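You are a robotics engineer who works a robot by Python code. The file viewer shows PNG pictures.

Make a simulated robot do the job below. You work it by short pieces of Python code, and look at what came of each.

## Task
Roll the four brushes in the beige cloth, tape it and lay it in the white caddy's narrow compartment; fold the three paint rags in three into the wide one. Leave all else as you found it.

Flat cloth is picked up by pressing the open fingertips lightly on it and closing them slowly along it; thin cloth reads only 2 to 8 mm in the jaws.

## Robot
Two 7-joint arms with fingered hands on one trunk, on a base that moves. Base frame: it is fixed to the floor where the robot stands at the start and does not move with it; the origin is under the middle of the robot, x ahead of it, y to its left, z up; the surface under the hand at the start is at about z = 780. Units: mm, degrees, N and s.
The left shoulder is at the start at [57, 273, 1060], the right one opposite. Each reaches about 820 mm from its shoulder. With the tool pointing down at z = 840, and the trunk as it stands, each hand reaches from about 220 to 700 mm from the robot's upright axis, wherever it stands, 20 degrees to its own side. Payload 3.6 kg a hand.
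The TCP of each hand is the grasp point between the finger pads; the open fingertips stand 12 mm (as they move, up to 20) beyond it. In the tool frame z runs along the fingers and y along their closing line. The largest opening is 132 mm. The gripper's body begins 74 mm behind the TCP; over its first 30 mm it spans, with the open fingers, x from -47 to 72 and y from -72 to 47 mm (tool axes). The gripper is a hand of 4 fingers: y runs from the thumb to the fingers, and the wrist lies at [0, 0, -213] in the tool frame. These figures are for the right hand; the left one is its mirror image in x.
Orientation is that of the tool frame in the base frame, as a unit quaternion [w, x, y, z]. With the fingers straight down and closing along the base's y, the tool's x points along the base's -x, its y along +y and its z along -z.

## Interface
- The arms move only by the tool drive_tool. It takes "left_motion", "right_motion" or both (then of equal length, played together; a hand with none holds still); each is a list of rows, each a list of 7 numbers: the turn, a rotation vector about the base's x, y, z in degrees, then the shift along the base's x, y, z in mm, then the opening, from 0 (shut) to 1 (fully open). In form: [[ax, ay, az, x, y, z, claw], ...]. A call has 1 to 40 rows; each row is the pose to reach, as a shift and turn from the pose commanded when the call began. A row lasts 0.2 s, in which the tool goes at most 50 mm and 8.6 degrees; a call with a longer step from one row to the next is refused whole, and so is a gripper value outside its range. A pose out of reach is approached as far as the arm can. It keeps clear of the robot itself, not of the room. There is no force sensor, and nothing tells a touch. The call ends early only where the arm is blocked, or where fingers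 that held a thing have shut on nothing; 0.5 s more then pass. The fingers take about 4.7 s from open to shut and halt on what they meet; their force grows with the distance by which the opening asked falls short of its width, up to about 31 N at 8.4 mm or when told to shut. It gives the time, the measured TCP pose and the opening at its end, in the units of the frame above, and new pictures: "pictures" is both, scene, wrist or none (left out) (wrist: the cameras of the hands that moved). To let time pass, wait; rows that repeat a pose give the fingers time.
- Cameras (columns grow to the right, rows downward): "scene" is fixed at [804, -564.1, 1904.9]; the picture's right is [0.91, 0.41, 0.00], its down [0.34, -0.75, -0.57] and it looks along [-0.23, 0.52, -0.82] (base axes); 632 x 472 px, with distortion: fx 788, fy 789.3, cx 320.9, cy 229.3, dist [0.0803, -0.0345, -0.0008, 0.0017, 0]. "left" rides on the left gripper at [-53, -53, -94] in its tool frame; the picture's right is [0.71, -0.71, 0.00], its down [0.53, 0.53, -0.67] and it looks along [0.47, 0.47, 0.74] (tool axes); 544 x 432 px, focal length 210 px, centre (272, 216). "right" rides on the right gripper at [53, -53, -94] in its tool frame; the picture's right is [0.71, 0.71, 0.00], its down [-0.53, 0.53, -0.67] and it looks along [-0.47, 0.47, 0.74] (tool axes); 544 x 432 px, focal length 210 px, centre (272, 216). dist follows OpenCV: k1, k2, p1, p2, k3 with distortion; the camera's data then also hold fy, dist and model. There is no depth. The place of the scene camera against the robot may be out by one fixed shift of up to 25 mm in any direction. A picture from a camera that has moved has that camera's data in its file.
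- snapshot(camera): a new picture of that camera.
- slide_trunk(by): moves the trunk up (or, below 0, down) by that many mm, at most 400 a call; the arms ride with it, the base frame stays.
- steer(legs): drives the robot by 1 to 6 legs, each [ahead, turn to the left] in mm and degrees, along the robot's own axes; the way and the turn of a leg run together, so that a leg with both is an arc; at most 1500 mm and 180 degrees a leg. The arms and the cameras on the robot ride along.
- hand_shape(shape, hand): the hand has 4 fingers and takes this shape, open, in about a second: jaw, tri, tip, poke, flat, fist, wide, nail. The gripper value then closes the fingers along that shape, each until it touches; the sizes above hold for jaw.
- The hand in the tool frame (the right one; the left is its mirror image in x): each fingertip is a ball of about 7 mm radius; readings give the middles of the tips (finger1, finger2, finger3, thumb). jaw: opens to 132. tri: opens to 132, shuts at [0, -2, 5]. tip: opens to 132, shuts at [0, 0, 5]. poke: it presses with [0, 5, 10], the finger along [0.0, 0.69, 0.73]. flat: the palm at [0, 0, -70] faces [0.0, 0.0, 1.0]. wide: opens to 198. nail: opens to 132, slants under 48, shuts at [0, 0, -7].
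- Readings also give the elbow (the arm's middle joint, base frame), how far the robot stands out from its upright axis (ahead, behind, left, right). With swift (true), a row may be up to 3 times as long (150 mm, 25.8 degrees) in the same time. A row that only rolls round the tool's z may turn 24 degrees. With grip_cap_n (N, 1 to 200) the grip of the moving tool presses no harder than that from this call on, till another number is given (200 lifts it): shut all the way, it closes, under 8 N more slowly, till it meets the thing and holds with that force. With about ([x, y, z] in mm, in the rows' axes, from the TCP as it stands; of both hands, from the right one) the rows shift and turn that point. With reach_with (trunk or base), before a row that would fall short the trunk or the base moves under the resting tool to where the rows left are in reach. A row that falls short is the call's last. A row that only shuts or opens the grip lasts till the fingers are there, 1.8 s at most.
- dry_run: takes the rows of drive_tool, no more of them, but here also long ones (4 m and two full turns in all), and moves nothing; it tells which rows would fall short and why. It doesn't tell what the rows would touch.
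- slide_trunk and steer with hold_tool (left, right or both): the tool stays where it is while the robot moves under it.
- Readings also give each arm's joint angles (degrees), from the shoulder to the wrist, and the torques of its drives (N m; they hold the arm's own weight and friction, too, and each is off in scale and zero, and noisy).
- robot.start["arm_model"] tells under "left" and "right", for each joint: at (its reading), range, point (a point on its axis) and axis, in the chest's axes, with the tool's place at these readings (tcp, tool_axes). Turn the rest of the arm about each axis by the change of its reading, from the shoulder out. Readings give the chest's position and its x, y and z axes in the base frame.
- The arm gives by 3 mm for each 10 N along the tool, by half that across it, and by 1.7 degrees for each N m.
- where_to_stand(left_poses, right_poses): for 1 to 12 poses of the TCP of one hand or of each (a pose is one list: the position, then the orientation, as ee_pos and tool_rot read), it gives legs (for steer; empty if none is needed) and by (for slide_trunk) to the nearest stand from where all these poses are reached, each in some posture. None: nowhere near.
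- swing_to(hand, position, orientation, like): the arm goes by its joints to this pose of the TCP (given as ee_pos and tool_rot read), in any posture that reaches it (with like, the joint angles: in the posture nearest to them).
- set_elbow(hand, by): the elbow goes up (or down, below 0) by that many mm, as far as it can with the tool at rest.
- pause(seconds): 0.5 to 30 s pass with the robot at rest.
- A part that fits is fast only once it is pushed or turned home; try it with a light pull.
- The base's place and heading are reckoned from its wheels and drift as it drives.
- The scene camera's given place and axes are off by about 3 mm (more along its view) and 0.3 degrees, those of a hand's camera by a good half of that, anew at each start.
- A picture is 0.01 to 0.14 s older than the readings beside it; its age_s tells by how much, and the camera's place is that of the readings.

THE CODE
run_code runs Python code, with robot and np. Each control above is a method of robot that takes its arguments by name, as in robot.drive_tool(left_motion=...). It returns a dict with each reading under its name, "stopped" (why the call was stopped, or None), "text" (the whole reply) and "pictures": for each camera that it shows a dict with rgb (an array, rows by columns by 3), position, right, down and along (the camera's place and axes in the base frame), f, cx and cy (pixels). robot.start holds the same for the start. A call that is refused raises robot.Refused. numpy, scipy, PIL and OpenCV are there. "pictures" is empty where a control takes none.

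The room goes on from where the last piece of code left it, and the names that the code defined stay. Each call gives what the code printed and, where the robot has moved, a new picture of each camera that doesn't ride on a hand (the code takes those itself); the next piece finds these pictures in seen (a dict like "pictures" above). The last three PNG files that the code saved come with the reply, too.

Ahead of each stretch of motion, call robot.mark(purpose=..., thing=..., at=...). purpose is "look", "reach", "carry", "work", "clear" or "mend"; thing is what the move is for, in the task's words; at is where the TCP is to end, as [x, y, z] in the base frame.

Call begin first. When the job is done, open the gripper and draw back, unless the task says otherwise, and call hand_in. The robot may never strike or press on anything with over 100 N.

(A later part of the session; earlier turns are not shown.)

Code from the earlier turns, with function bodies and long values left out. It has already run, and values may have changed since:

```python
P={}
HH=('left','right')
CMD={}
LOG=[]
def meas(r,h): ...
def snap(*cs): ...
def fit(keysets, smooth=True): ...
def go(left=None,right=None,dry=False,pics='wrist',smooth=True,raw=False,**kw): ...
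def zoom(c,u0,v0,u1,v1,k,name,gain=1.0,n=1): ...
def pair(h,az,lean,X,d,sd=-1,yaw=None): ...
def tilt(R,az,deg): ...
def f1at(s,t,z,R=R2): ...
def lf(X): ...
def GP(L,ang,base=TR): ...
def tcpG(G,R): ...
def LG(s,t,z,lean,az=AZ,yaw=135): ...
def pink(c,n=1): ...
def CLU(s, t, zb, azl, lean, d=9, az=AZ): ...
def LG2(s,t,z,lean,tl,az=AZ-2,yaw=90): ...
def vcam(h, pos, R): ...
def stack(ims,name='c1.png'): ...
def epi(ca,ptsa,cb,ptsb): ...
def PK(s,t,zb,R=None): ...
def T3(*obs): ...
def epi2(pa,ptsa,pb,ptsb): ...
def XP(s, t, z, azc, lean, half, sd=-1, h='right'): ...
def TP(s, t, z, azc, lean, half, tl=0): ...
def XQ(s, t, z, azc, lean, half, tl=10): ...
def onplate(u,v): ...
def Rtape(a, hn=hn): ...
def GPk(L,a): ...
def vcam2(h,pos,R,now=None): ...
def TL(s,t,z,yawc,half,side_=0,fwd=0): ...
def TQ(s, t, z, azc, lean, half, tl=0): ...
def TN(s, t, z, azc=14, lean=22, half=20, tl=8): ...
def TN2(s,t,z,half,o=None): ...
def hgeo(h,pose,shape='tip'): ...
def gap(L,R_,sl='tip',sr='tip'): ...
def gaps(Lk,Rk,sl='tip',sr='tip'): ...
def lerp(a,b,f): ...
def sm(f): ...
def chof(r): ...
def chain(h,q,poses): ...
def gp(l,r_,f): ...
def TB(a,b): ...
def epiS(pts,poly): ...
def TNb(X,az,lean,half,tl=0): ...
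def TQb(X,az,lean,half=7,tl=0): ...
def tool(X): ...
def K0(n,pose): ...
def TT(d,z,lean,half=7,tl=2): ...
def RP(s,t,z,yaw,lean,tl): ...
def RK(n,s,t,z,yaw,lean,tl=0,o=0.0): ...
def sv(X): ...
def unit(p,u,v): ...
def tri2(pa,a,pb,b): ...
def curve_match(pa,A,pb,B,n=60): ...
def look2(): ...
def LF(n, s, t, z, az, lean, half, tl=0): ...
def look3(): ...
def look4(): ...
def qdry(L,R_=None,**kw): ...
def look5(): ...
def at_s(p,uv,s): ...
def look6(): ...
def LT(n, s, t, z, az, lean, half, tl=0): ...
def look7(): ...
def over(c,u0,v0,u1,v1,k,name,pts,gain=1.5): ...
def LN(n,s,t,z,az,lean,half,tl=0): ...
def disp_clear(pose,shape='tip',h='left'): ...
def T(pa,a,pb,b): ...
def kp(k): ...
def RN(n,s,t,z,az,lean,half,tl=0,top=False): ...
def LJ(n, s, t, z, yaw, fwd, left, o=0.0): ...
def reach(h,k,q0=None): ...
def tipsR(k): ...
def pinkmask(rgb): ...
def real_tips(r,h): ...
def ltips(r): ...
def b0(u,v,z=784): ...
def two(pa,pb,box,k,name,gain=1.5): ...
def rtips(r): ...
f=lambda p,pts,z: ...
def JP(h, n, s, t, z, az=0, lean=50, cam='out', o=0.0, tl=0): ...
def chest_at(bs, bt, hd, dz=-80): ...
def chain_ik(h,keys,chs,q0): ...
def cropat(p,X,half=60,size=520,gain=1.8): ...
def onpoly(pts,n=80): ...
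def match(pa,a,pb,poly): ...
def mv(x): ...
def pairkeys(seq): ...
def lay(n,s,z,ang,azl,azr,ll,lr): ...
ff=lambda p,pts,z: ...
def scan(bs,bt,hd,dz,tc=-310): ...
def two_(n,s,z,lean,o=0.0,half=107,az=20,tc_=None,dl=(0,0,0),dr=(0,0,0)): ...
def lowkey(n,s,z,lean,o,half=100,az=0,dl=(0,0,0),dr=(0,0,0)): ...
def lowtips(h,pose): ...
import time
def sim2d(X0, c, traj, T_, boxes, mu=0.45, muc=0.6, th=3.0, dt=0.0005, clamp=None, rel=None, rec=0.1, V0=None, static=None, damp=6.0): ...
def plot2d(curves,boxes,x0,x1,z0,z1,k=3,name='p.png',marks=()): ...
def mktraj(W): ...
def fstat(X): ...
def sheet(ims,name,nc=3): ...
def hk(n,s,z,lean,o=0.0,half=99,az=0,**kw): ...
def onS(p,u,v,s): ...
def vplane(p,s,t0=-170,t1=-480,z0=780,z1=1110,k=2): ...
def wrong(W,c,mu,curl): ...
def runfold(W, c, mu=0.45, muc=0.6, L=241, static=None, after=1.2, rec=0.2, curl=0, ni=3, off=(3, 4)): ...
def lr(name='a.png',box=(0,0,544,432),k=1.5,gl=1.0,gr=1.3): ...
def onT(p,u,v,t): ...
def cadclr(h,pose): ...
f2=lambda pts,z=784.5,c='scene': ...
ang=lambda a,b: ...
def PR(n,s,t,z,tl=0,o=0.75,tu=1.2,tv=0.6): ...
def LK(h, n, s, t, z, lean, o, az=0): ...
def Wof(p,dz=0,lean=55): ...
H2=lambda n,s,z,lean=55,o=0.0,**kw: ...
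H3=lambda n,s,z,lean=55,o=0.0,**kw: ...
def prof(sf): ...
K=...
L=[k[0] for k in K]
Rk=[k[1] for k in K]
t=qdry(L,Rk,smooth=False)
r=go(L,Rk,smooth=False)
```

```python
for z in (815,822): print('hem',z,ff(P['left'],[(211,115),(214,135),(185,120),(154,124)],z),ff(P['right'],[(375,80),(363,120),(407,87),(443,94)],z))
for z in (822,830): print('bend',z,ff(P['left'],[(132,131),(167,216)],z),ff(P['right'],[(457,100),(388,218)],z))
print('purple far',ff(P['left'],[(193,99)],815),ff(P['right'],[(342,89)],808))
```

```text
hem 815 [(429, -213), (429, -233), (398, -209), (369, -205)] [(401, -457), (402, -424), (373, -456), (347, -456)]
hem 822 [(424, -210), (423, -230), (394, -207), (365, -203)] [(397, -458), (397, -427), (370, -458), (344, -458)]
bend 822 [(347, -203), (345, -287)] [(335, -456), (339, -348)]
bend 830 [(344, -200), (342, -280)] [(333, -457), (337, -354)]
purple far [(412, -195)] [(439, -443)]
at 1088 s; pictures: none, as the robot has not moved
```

```python
K=[H3(7,422,874,dr=(1,0,6)),H3(2,416,859,dr=(1,0,6))]
L=[k[0] for k in K]; Rk=[k[1] for k in K]
t=qdry(L,Rk,smooth=False); assert t.startswith('every'),t
robot.mark(purpose='work',thing='orange paint rag',at=list(map(float,L[-1][1])))
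r=go(L,Rk,smooth=False)
snap(); lr()
zoom('left',80,120,300,300,5,'b.png',1.3,4); zoom('right',250,90,544,280,5,'c.png',1.5,4)
```

```text
t 1091.4 stopped None
left pos [ 848.5 -165.7  861.3] d [ 0.1  0.2 -0.6] rot err [-0.3  0.2 -0.3] w 10.1 q [ 69.  12. -44.  44.  12. -50. -83.] tq [15.69, 3.9, 2.65, 3.01, -0.38, 0.05, 0.12]
   tips [[-6.2, 0.1, 3.2], [-0.9, 7.3, 3.5], [7.2, -0.3, 2.1], [-0.1, -8.9, 3.2]]
right pos [ 870.9 -361.7  868.5] d [-0.5  0.8  0.6] rot err [-0.4  0.1  0.4] w 0.0 q [ 71.   9. -41.  40.  12. -48. -87.] tq [19.98, 5.2, 2.02, 3.18, -0.34, 0.16, 0.01]
   tips [[7.9, -0.5, 6.7], [0.3, 5.2, 10.6], [-6.5, 0.5, 9.8], [0.3, -6.0, 6.2]]
at 1091 s; pictures: scene, a.png, b.png, c.png
```

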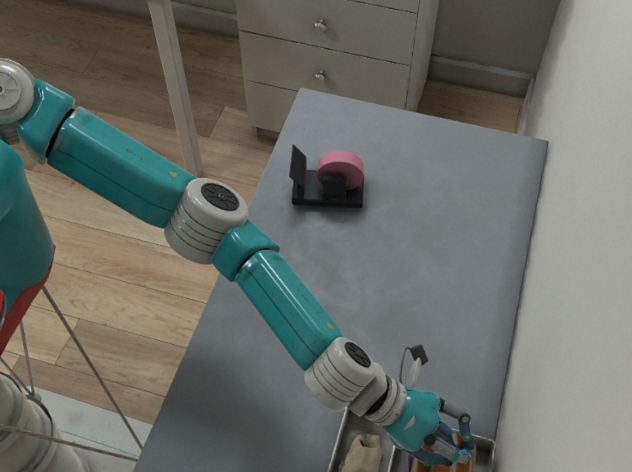

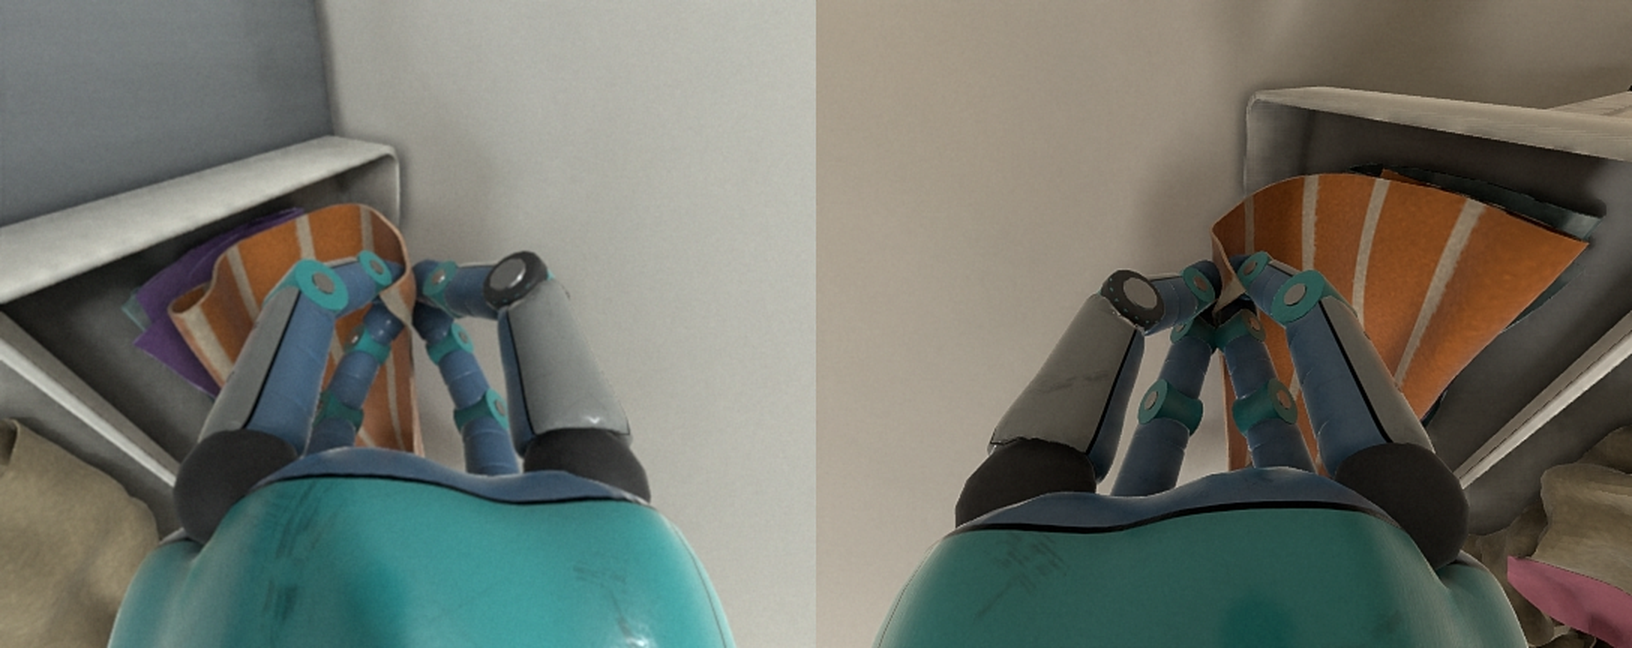

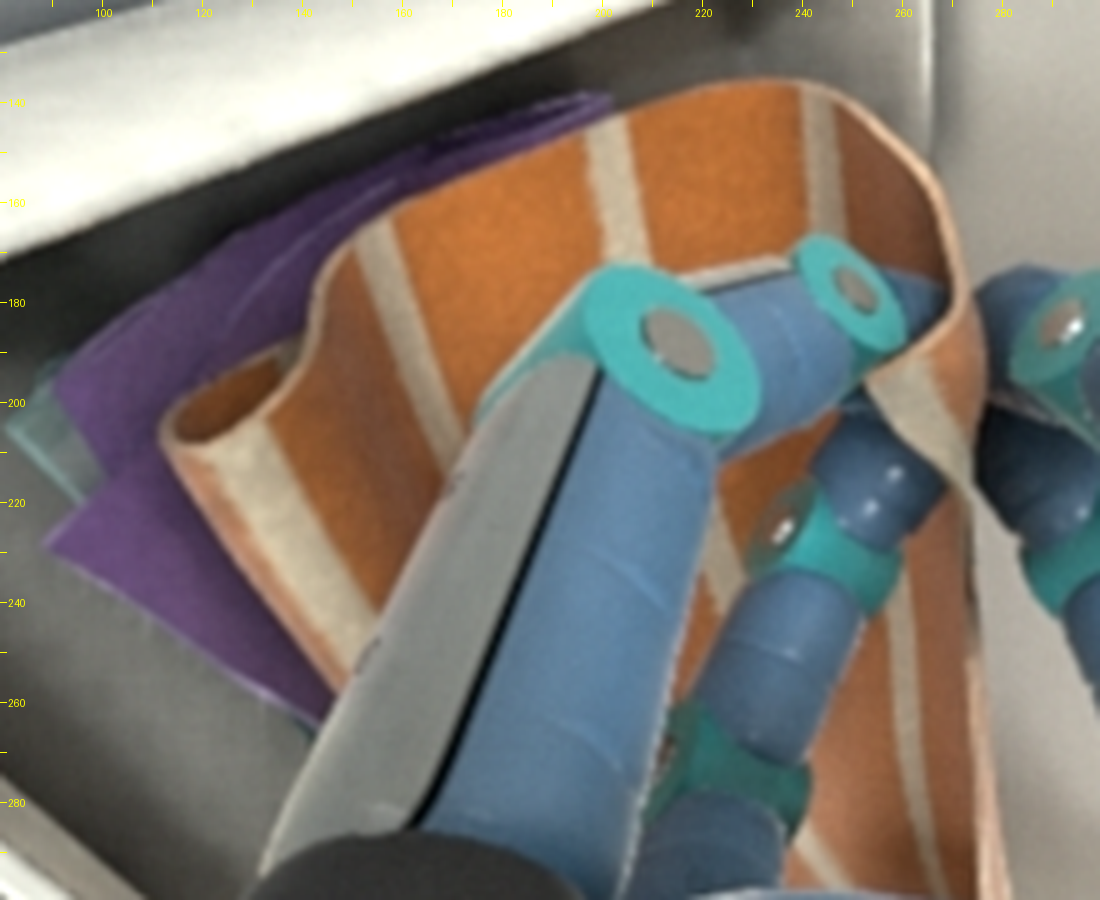

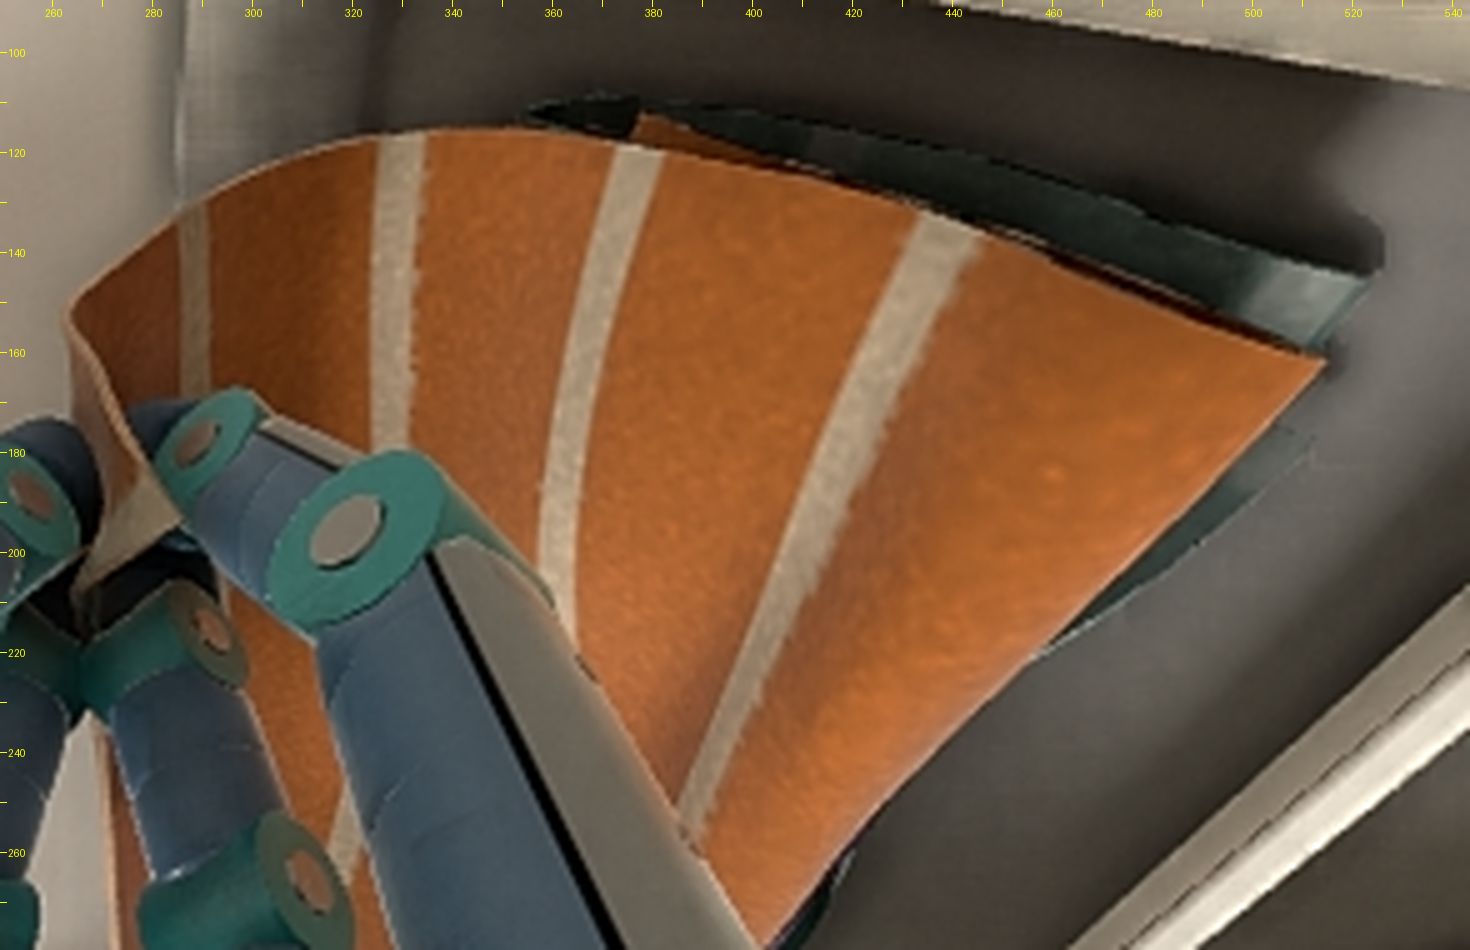

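```python
K=[H3(3,395,854,45,dr=(-1,0,3)),H3(3,372,850,36,dr=(-4,0,-1))]
L=[k[0] for k in K]; Rk=[k[1] for k in K]
t=qdry(L,Rk); assert t.startswith('every'),t
robot.mark(purpose='work',thing='orange paint rag',at=list(map(float,L[-1][1])))
r=go(L,Rk)
snap(); lr()
sheet([zoom('left',190,100,350,310,4,None,1.2),zoom('right',194,90,354,300,4,None,1.5)],'b.png',2)
```

```text
t 1093.0 stopped None
left pos [ 806.1 -170.4  852.8] d [ 0.3  0.3 -1.2] rot err [-0.2  0.2 -0.3] w 10.1 q [ 71.  12. -40.  46.  29. -68. -94.] tq [17.09, 3.66, 2.55, 2.23, -0.41, 0.02, 0.04]
   tips [[-6.2, 0.1, 3.2], [-0.9, 7.3, 3.5], [7.2, -0.3, 2.1], [-0.1, -8.9, 3.2]]
right pos [ 823.  -366.9  854.2] d [-0.9  1.   1.2] rot err [ 0.1 -0.2  0.5] w 0.0 q [ 72.  10. -37.  44.  27. -67. -98.] tq [20.01, 5.32, 1.51, 3.09, -0.3, 0.09, -0.01]
   tips [[7.9, -0.5, 6.7], [0.3, 5.2, 10.6], [-6.5, 0.5, 9.8], [0.3, -5.4, 7.4]]
at 1093 s; pictures: scene, a.png, b.png
```

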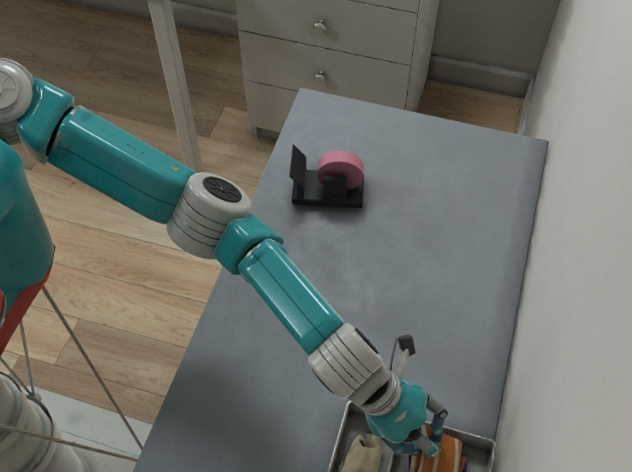

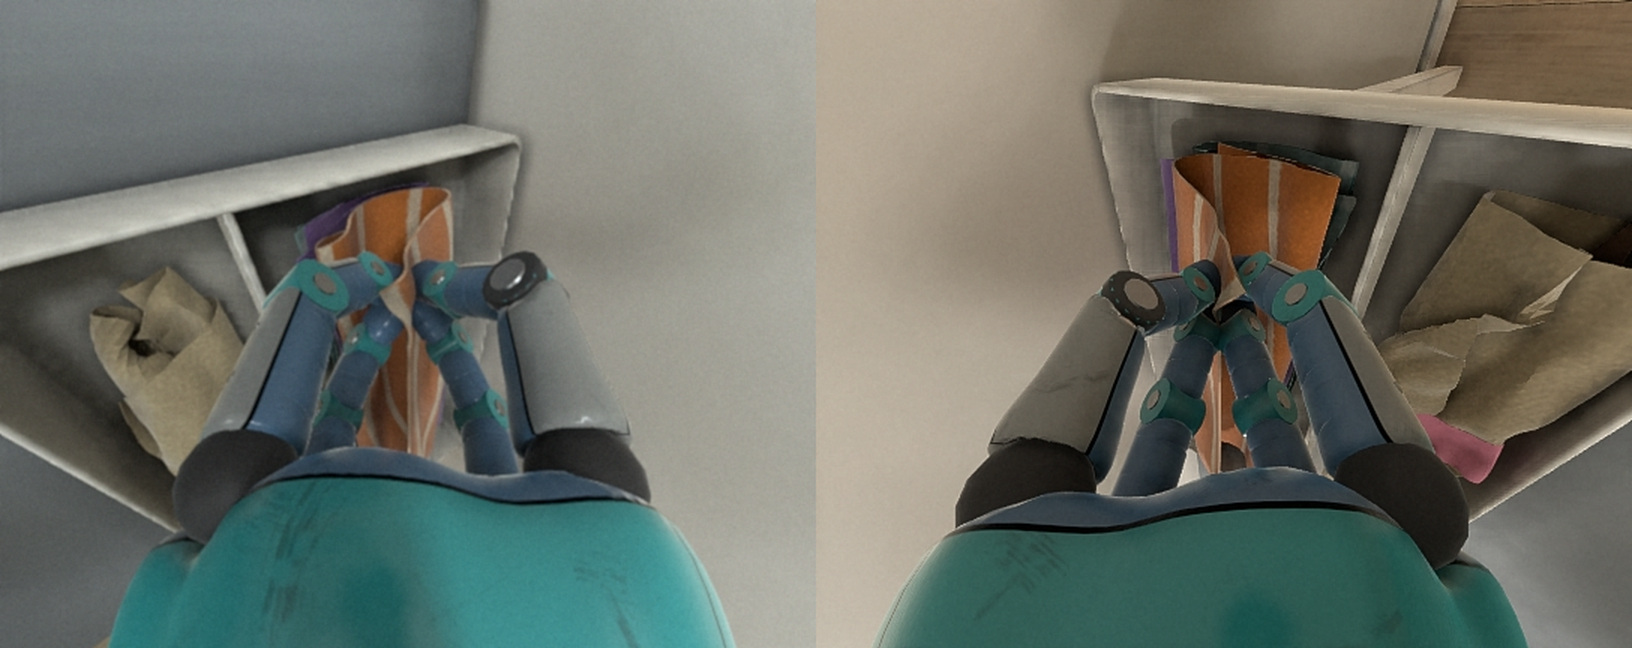

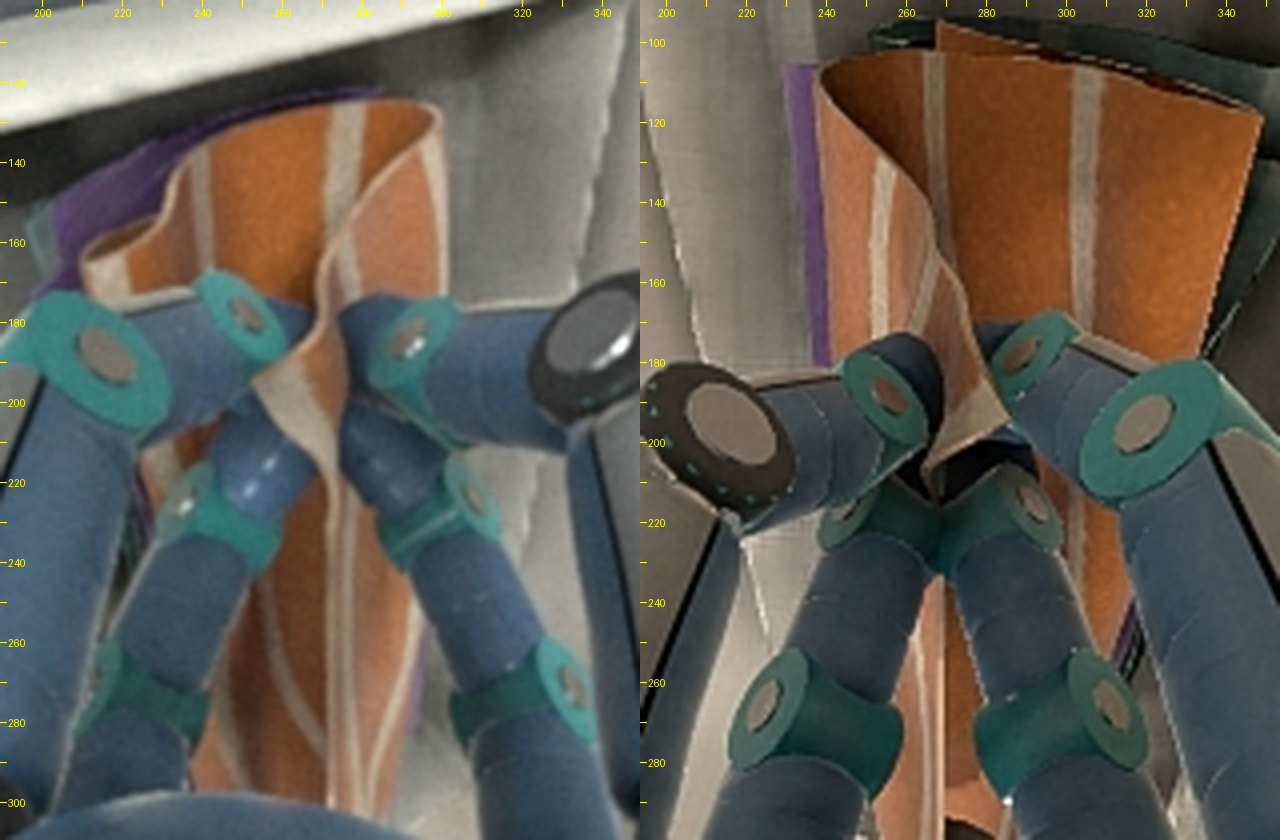

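```python
for t_ in (-195,-201): print('L',t_,[onT(P['left'],u,v,t_).tolist() for u,v in ((210,165),(240,126),(275,115),(300,121),(277,150))])
for t_ in (-448,-453): print('R',t_,[onT(P['right'],u,v,t_).tolist() for u,v in ((349,118),(305,106),(267,103),(238,109),(254,131))])
print('purple',ff(P['left'],[(285,112)],813),ff(P['right'],[(229,106)],806))
```

```text
L -195 [[346.0, -195.0, 832.0], [385.0, -195.0, 793.0], [420.0, -195.0, 788.0], [426.0, -195.0, 810.0], [383.0, -195.0, 839.0]]
L -201 [[349.0, -201.0, 821.0], [393.0, -201.0, 777.0], [432.0, -201.0, 772.0], [439.0, -201.0, 796.0], [391.0, -201.0, 828.0]]
R -448 [[353.0, -448.0, 792.0], [387.0, -448.0, 786.0], [413.0, -448.0, 796.0], [420.0, -448.0, 819.0], [386.0, -448.0, 843.0]]
R -453 [[348.0, -453.0, 808.0], [378.0, -453.0, 803.0], [401.0, -453.0, 811.0], [407.0, -453.0, 832.0], [377.0, -453.0, 853.0]]
purple [(409, -185)] [(441, -444)]
at 1093 s; pictures: none, as the robot has not moved
```

```python
K=[H3(2,361,847,35,dr=(7,0,-1))]
L=[k[0] for k in K]; Rk=[k[1] for k in K]
K2=[H3(4,362,848,35,0.16,dr=(6,0,-1)),H3(3,342,860,32,0.25,dr=(4,0,0)),H3(3,312,905,32,0.25)]
L2=[k[0] for k in K2]; R2=[k[1] for k in K2]
S=fit({'left':L+L2,'right':Rk+R2}); print(np.min([[x[1] for x in cadclr(h,p)] for h in HH for p in S[h]],0))
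t=qdry(L+L2,Rk+R2); assert t.startswith('every'),t
robot.mark(purpose='work',thing='orange paint rag',at=list(map(float,L[-1][1])))
r=go(L,Rk,pics='none')
snap('left','right'); sheet([zoom('left',190,100,350,310,4,None,1.2),zoom('right',194,90,354,300,4,None,1.5)],'b.png',2)
```

```text
[17 60 19 30 15 71]
t 1094.0 stopped None
left pos [ 795.6 -171.6  850.1] d [ 0.7  0.3 -1. ] rot err [-0.4 -0.1 -0.4] w 10.1 q [ 70.  13. -40.  50.  29. -70. -93.] tq [16.14, 3.99, 3.19, 2.16, -0.48, -0.08, 0.14]
   tips [[-6.2, 0.1, 3.2], [-0.9, 7.3, 3.5], [7.2, -0.3, 2.1], [-0.1, -8.9, 3.2]]
right pos [ 824.  -367.2  850.6] d [0.  0.7 0.5] rot err [-0.2 -0.2  0.5] w 0.0 q [ 72.   9. -37.  42.  28. -66. -99.] tq [19.79, 5.9, 1.63, 3.15, -0.41, 0.01, -0.02]
   tips [[7.9, -0.5, 6.7], [0.3, 5.2, 10.6], [-6.5, 0.5, 9.8], [0.3, -5.4, 7.4]]
at 1094 s; pictures: scene, b.png
```

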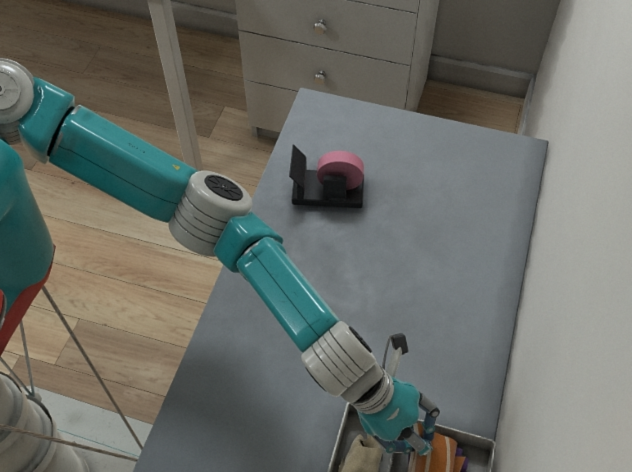

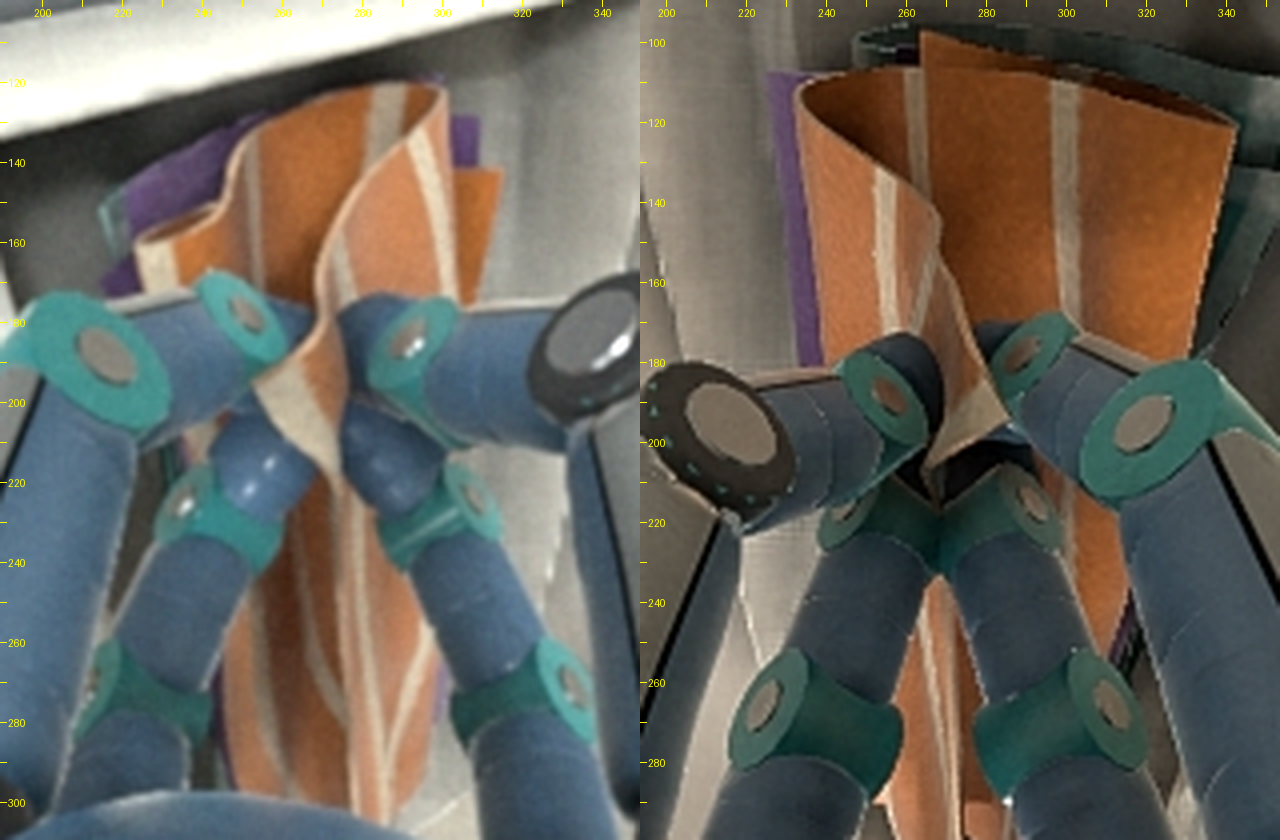

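```python
robot.mark(purpose='clear',thing='orange paint rag',at=list(map(float,L2[-1][1])))
r=go(L2,R2)
time.sleep(2.0)
snap(); lr()
sheet([zoom('left',200,70,350,300,4,None,1.1,4),zoom('right',194,70,344,300,4,None,1.3,4)],'c.png',2)
zoom('scene',330,390,510,472,6,'b.png',1.1,4)
```

```text
t 1097.6 stopped None
left pos [ 746.9 -175.9  908.3] d [ 0.5  1.4 -0.9] rot err [-0.5 -0.2 -0.1] w 33.5 q [ 68.  19. -38.  70.  32. -88. -89.] tq [16.45, 2.78, 4.22, 2.58, -0.17, 0.27, 0.12]
   tips [[-22.8, -0.4, 4.4], [-0.4, 22.7, 5.2], [22.5, 0.2, 4.2], [-0.5, -24.0, 5.6]]
right pos [ 768.  -374.4  909.3] d [-0.5 -0.3  0.1] rot err [-0.1 -0.2  0.5] w 34.7 q [ 68.  16. -36.  68.  30. -87. -93.] tq [19.7, 3.85, 2.65, 2.91, -0.18, 0.26, -0.04]
   tips [[23.5, -0.3, 4.6], [-0.4, 23.7, 4.8], [-23.7, -0.4, 4.7], [-0.7, -23.6, 4.4]]
at 1098 s; pictures: scene, a.png, c.png, b.png
```

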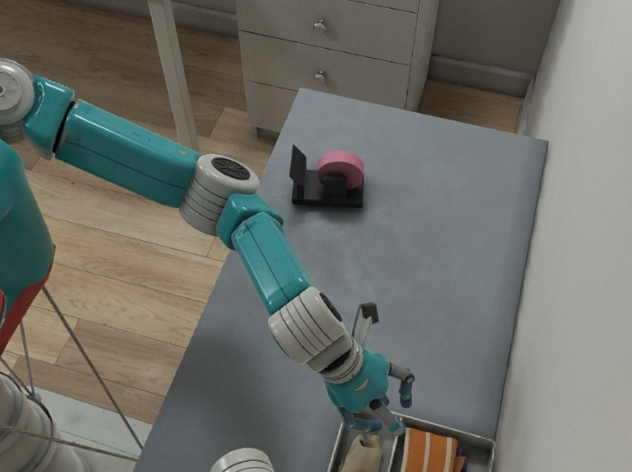

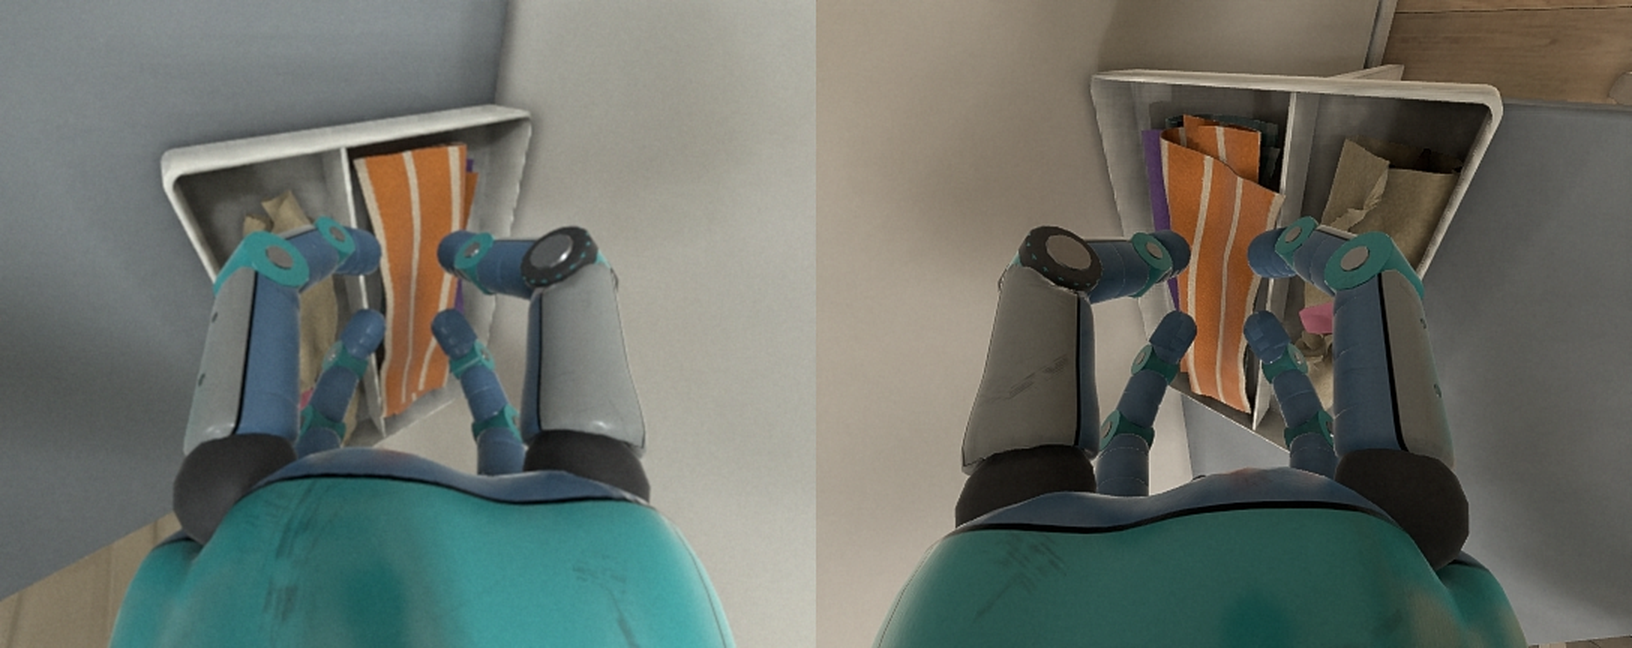

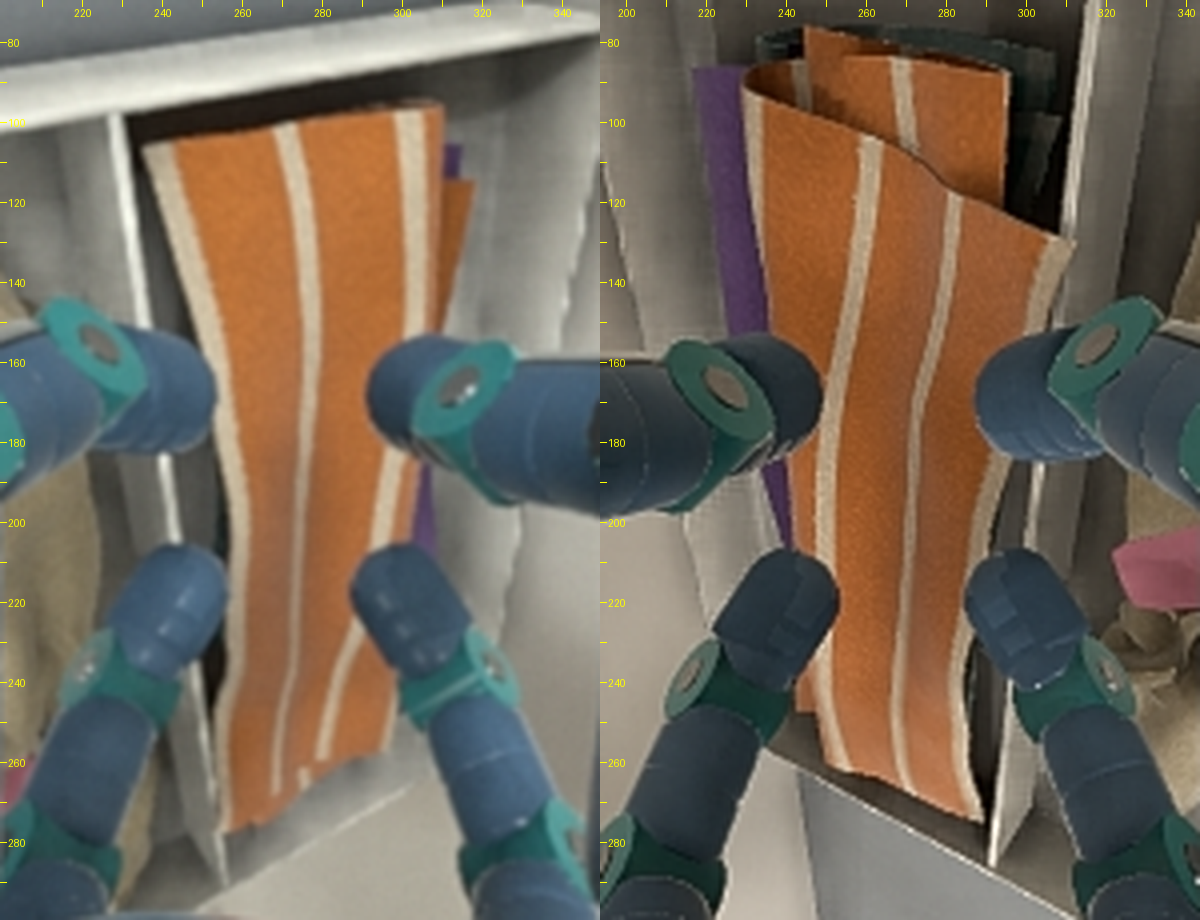

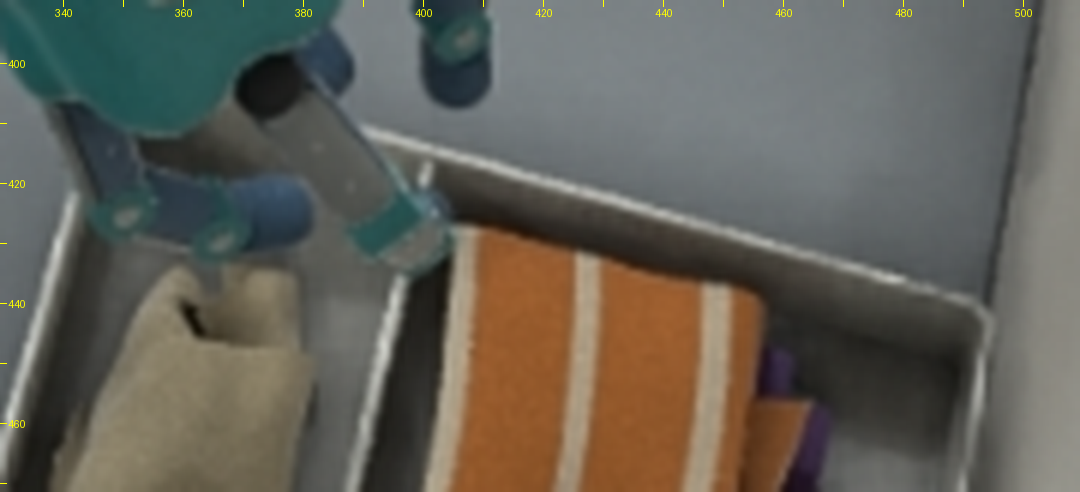

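```python
for nm,a,b in (('L top end',(235,106),(289,275)),('L s1',(271,101),(270,268)),('L s2',(302,97),(253,262)),('L far',(310,97),(250,259)),('L hem',(318,115),(243,247)),('R top end',(255,277),(312,130)),('R s1',(268,268),(282,118)),('R s2',(280,259),(261,104)),('R far',(296,257),(229,90)),('R nearfold',(263,275),(296,88))):
    print(nm,T(P['left'],a,P['right'],b))
print('L top end sc',T(P['left'],(235,106),P['scene'],(404.5,427)),'L far sc',T(P['left'],(310,97),P['scene'],(456,439)))
print('edge',ff(P['left'],[(235,106),(249,155),(257,200),(253,250)],825),ff(P['right'],[(312,130),(303,165),(290,210),(285,250)],825))
print('far',ff(P['left'],[(310,97),(309,150),(303,200),(297,250)],828),ff(P['right'],[(229,90),(235,150),(241,200),(247,250)],826))
print('div',ff(P['left'],[(228,99),(243,205),(255,287)],823),ff(P['right'],[(316,72),(303,190),(291,285)],823))
```

```text
L top end (array([ 334.3, -191.1,  813.8]), np.float64(1.2))
L s1 (array([ 366.9, -190.7,  818.3]), np.float64(2.9))
L s2 (array([ 397.7, -190.4,  823. ]), np.float64(4.1))
L far (array([ 406.2, -191.5,  822.1]), np.float64(1.5))
L hem (array([ 422. , -210.4,  819. ]), np.float64(1.0))
R top end (array([ 328.3, -427.8,  824.7]), np.float64(7.2))
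R s1 (array([ 356.8, -430.9,  820.3]), np.float64(2.8))
R s2 (array([ 384.8, -436.3,  812.3]), np.float64(3.8))
R far (array([ 415.6, -445.2,  818.6]), np.float64(2.4))
R nearfold (array([ 349.3, -453.5,  814.2]), np.float64(4.6))
L top end sc (array([ 335.2, -192.8,  808.7]), np.float64(1.3)) L far sc (array([ 407.9, -192.3,  819. ]), np.float64(0.0))
edge [(329, -188), (338, -230), (343, -284), (333, -364)] [(324, -428), (329, -396), (338, -337), (340, -264)]
far [(400, -190), (407, -241), (408, -309), (409, -411)] [(407, -448), (409, -390), (408, -322), (408, -219)]
div [(325, -183), (327, -286), (331, -462)] [(328, -467), (326, -368), (326, -182)]
at 1098 s; pictures: none, as the robot has not moved
```

```python
K=[hk(8,240,935,32,0.62,half=118),hk(9,165,945,32,1.0,half=145)]
L=[k[0] for k in K]; Rk=[k[1] for k in K]
S=fit({'left':L,'right':Rk}); print(min(gap(a,b,'jaw','jaw')[0] for a,b in zip(S['left'],S['right'])),np.min([[x[1] for x in cadclr(h,p)] for h in HH for p in S[h]],0))
t=qdry(L,Rk); print(t[:150]); assert t.startswith('every')
robot.mark(purpose='clear',thing='white caddy',at=list(map(float,L[-1][1])))
r=go(L,Rk)
time.sleep(2.0)
snap(); lr()
sheet([zoom('left',260,60,460,300,4,None,1.1,5),zoom('right',84,60,284,300,4,None,1.4,5)],'b.png',2)
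```

```text
105.4 [ 77  77  70  75  61 131]
every row is in reach
left fingertips at the last pose, as now bent (base frame): [[583.0, -133.0, 936.0], [586.0, -165.0, 936.0], [614.0, -162.0, 953
t 1101.4 stopped None
left pos [ 595.9 -147.5  948.6] d [ 0.7  0.5 -0.6] rot err [-0.2 -0.1 -0.1] w 130.7 q [  62.   37.  -41.  115.   44. -107.  -68.] tq [12.07, 2.89, 3.98, 0.97, -0.28, 0.19, 0.11]
   tips [[-72.7, 0.2, 5.6], [-0.2, 72.9, 5.1], [72.9, 0.9, 6.3], [-0.3, -73.1, 4.4]]
right pos [ 627.5 -436.   950.1] d [-0.1  0.2  0.9] rot err [-0.3  0.1  0.6] w 131.8 q [  59.   32.  -37.  113.   40. -109.  -74.] tq [14.81, 4.44, 2.5, 2.01, -0.27, 0.19, 0.01]
   tips [[72.5, 0.1, 5.2], [0.3, 73.0, 6.2], [-73.1, 0.3, 5.2], [0.1, -73.8, 5.4]]
at 1101 s; pictures: scene, a.png, b.png
```

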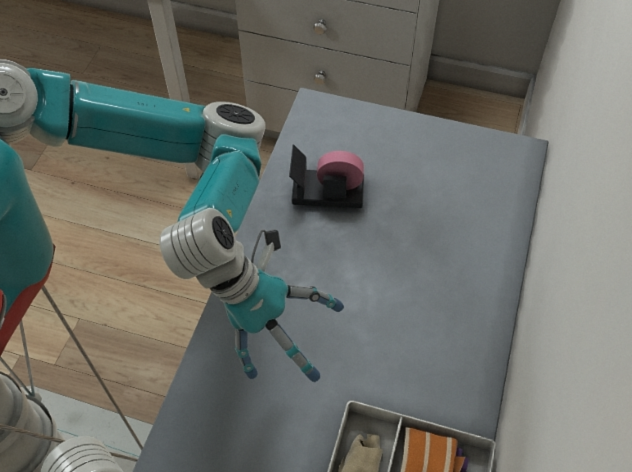

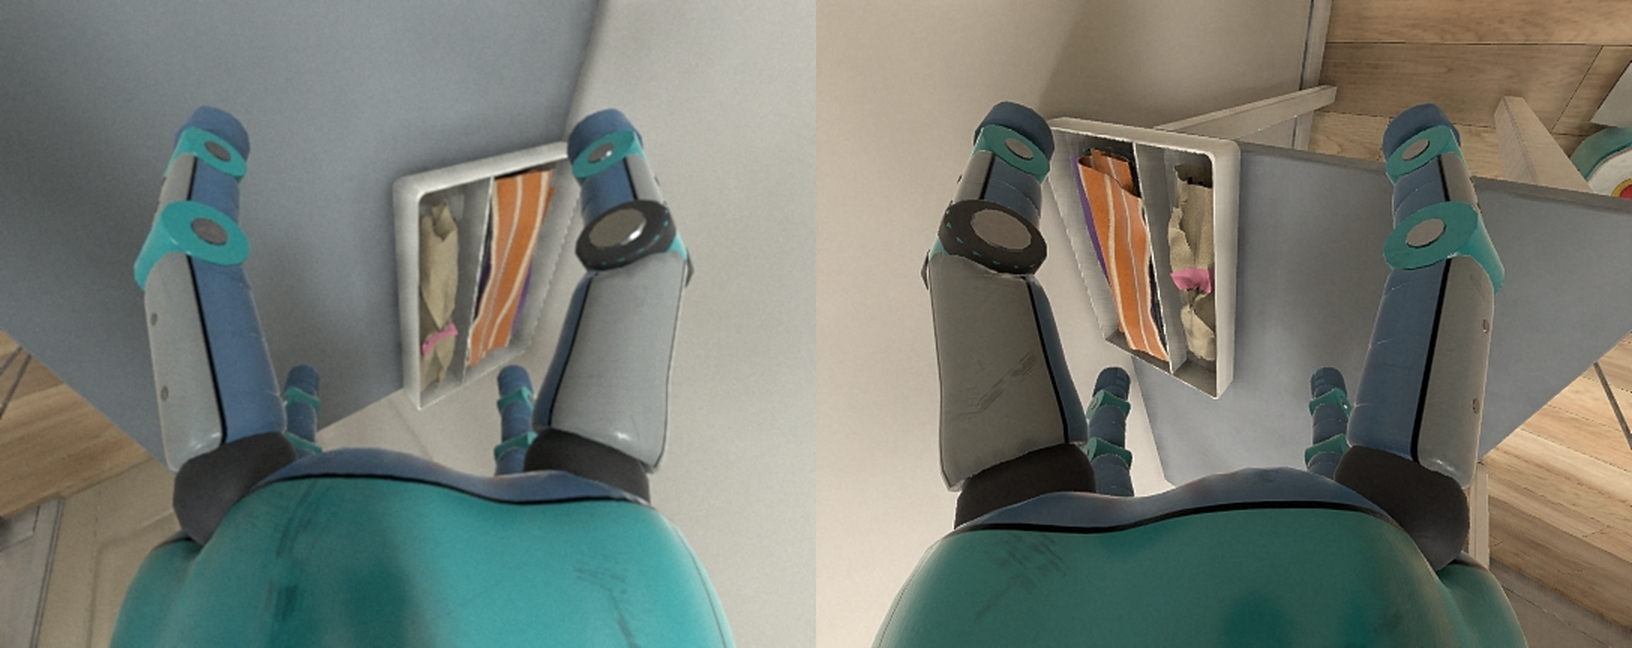

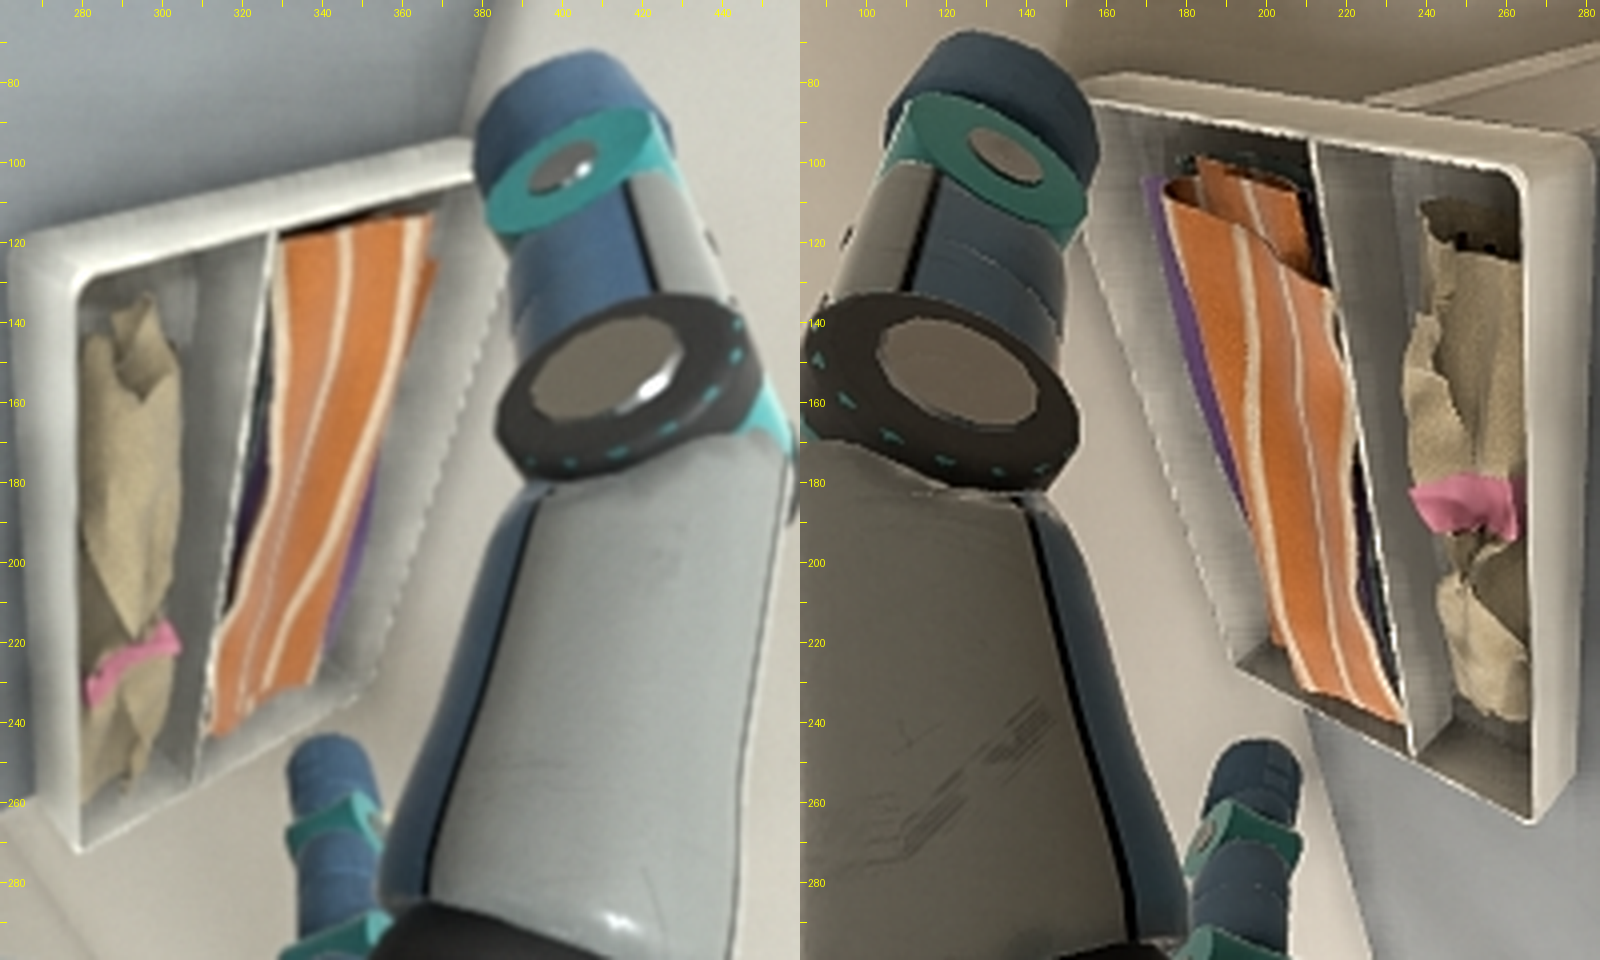

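Request:
hand_in()

```text
Handed in.
```

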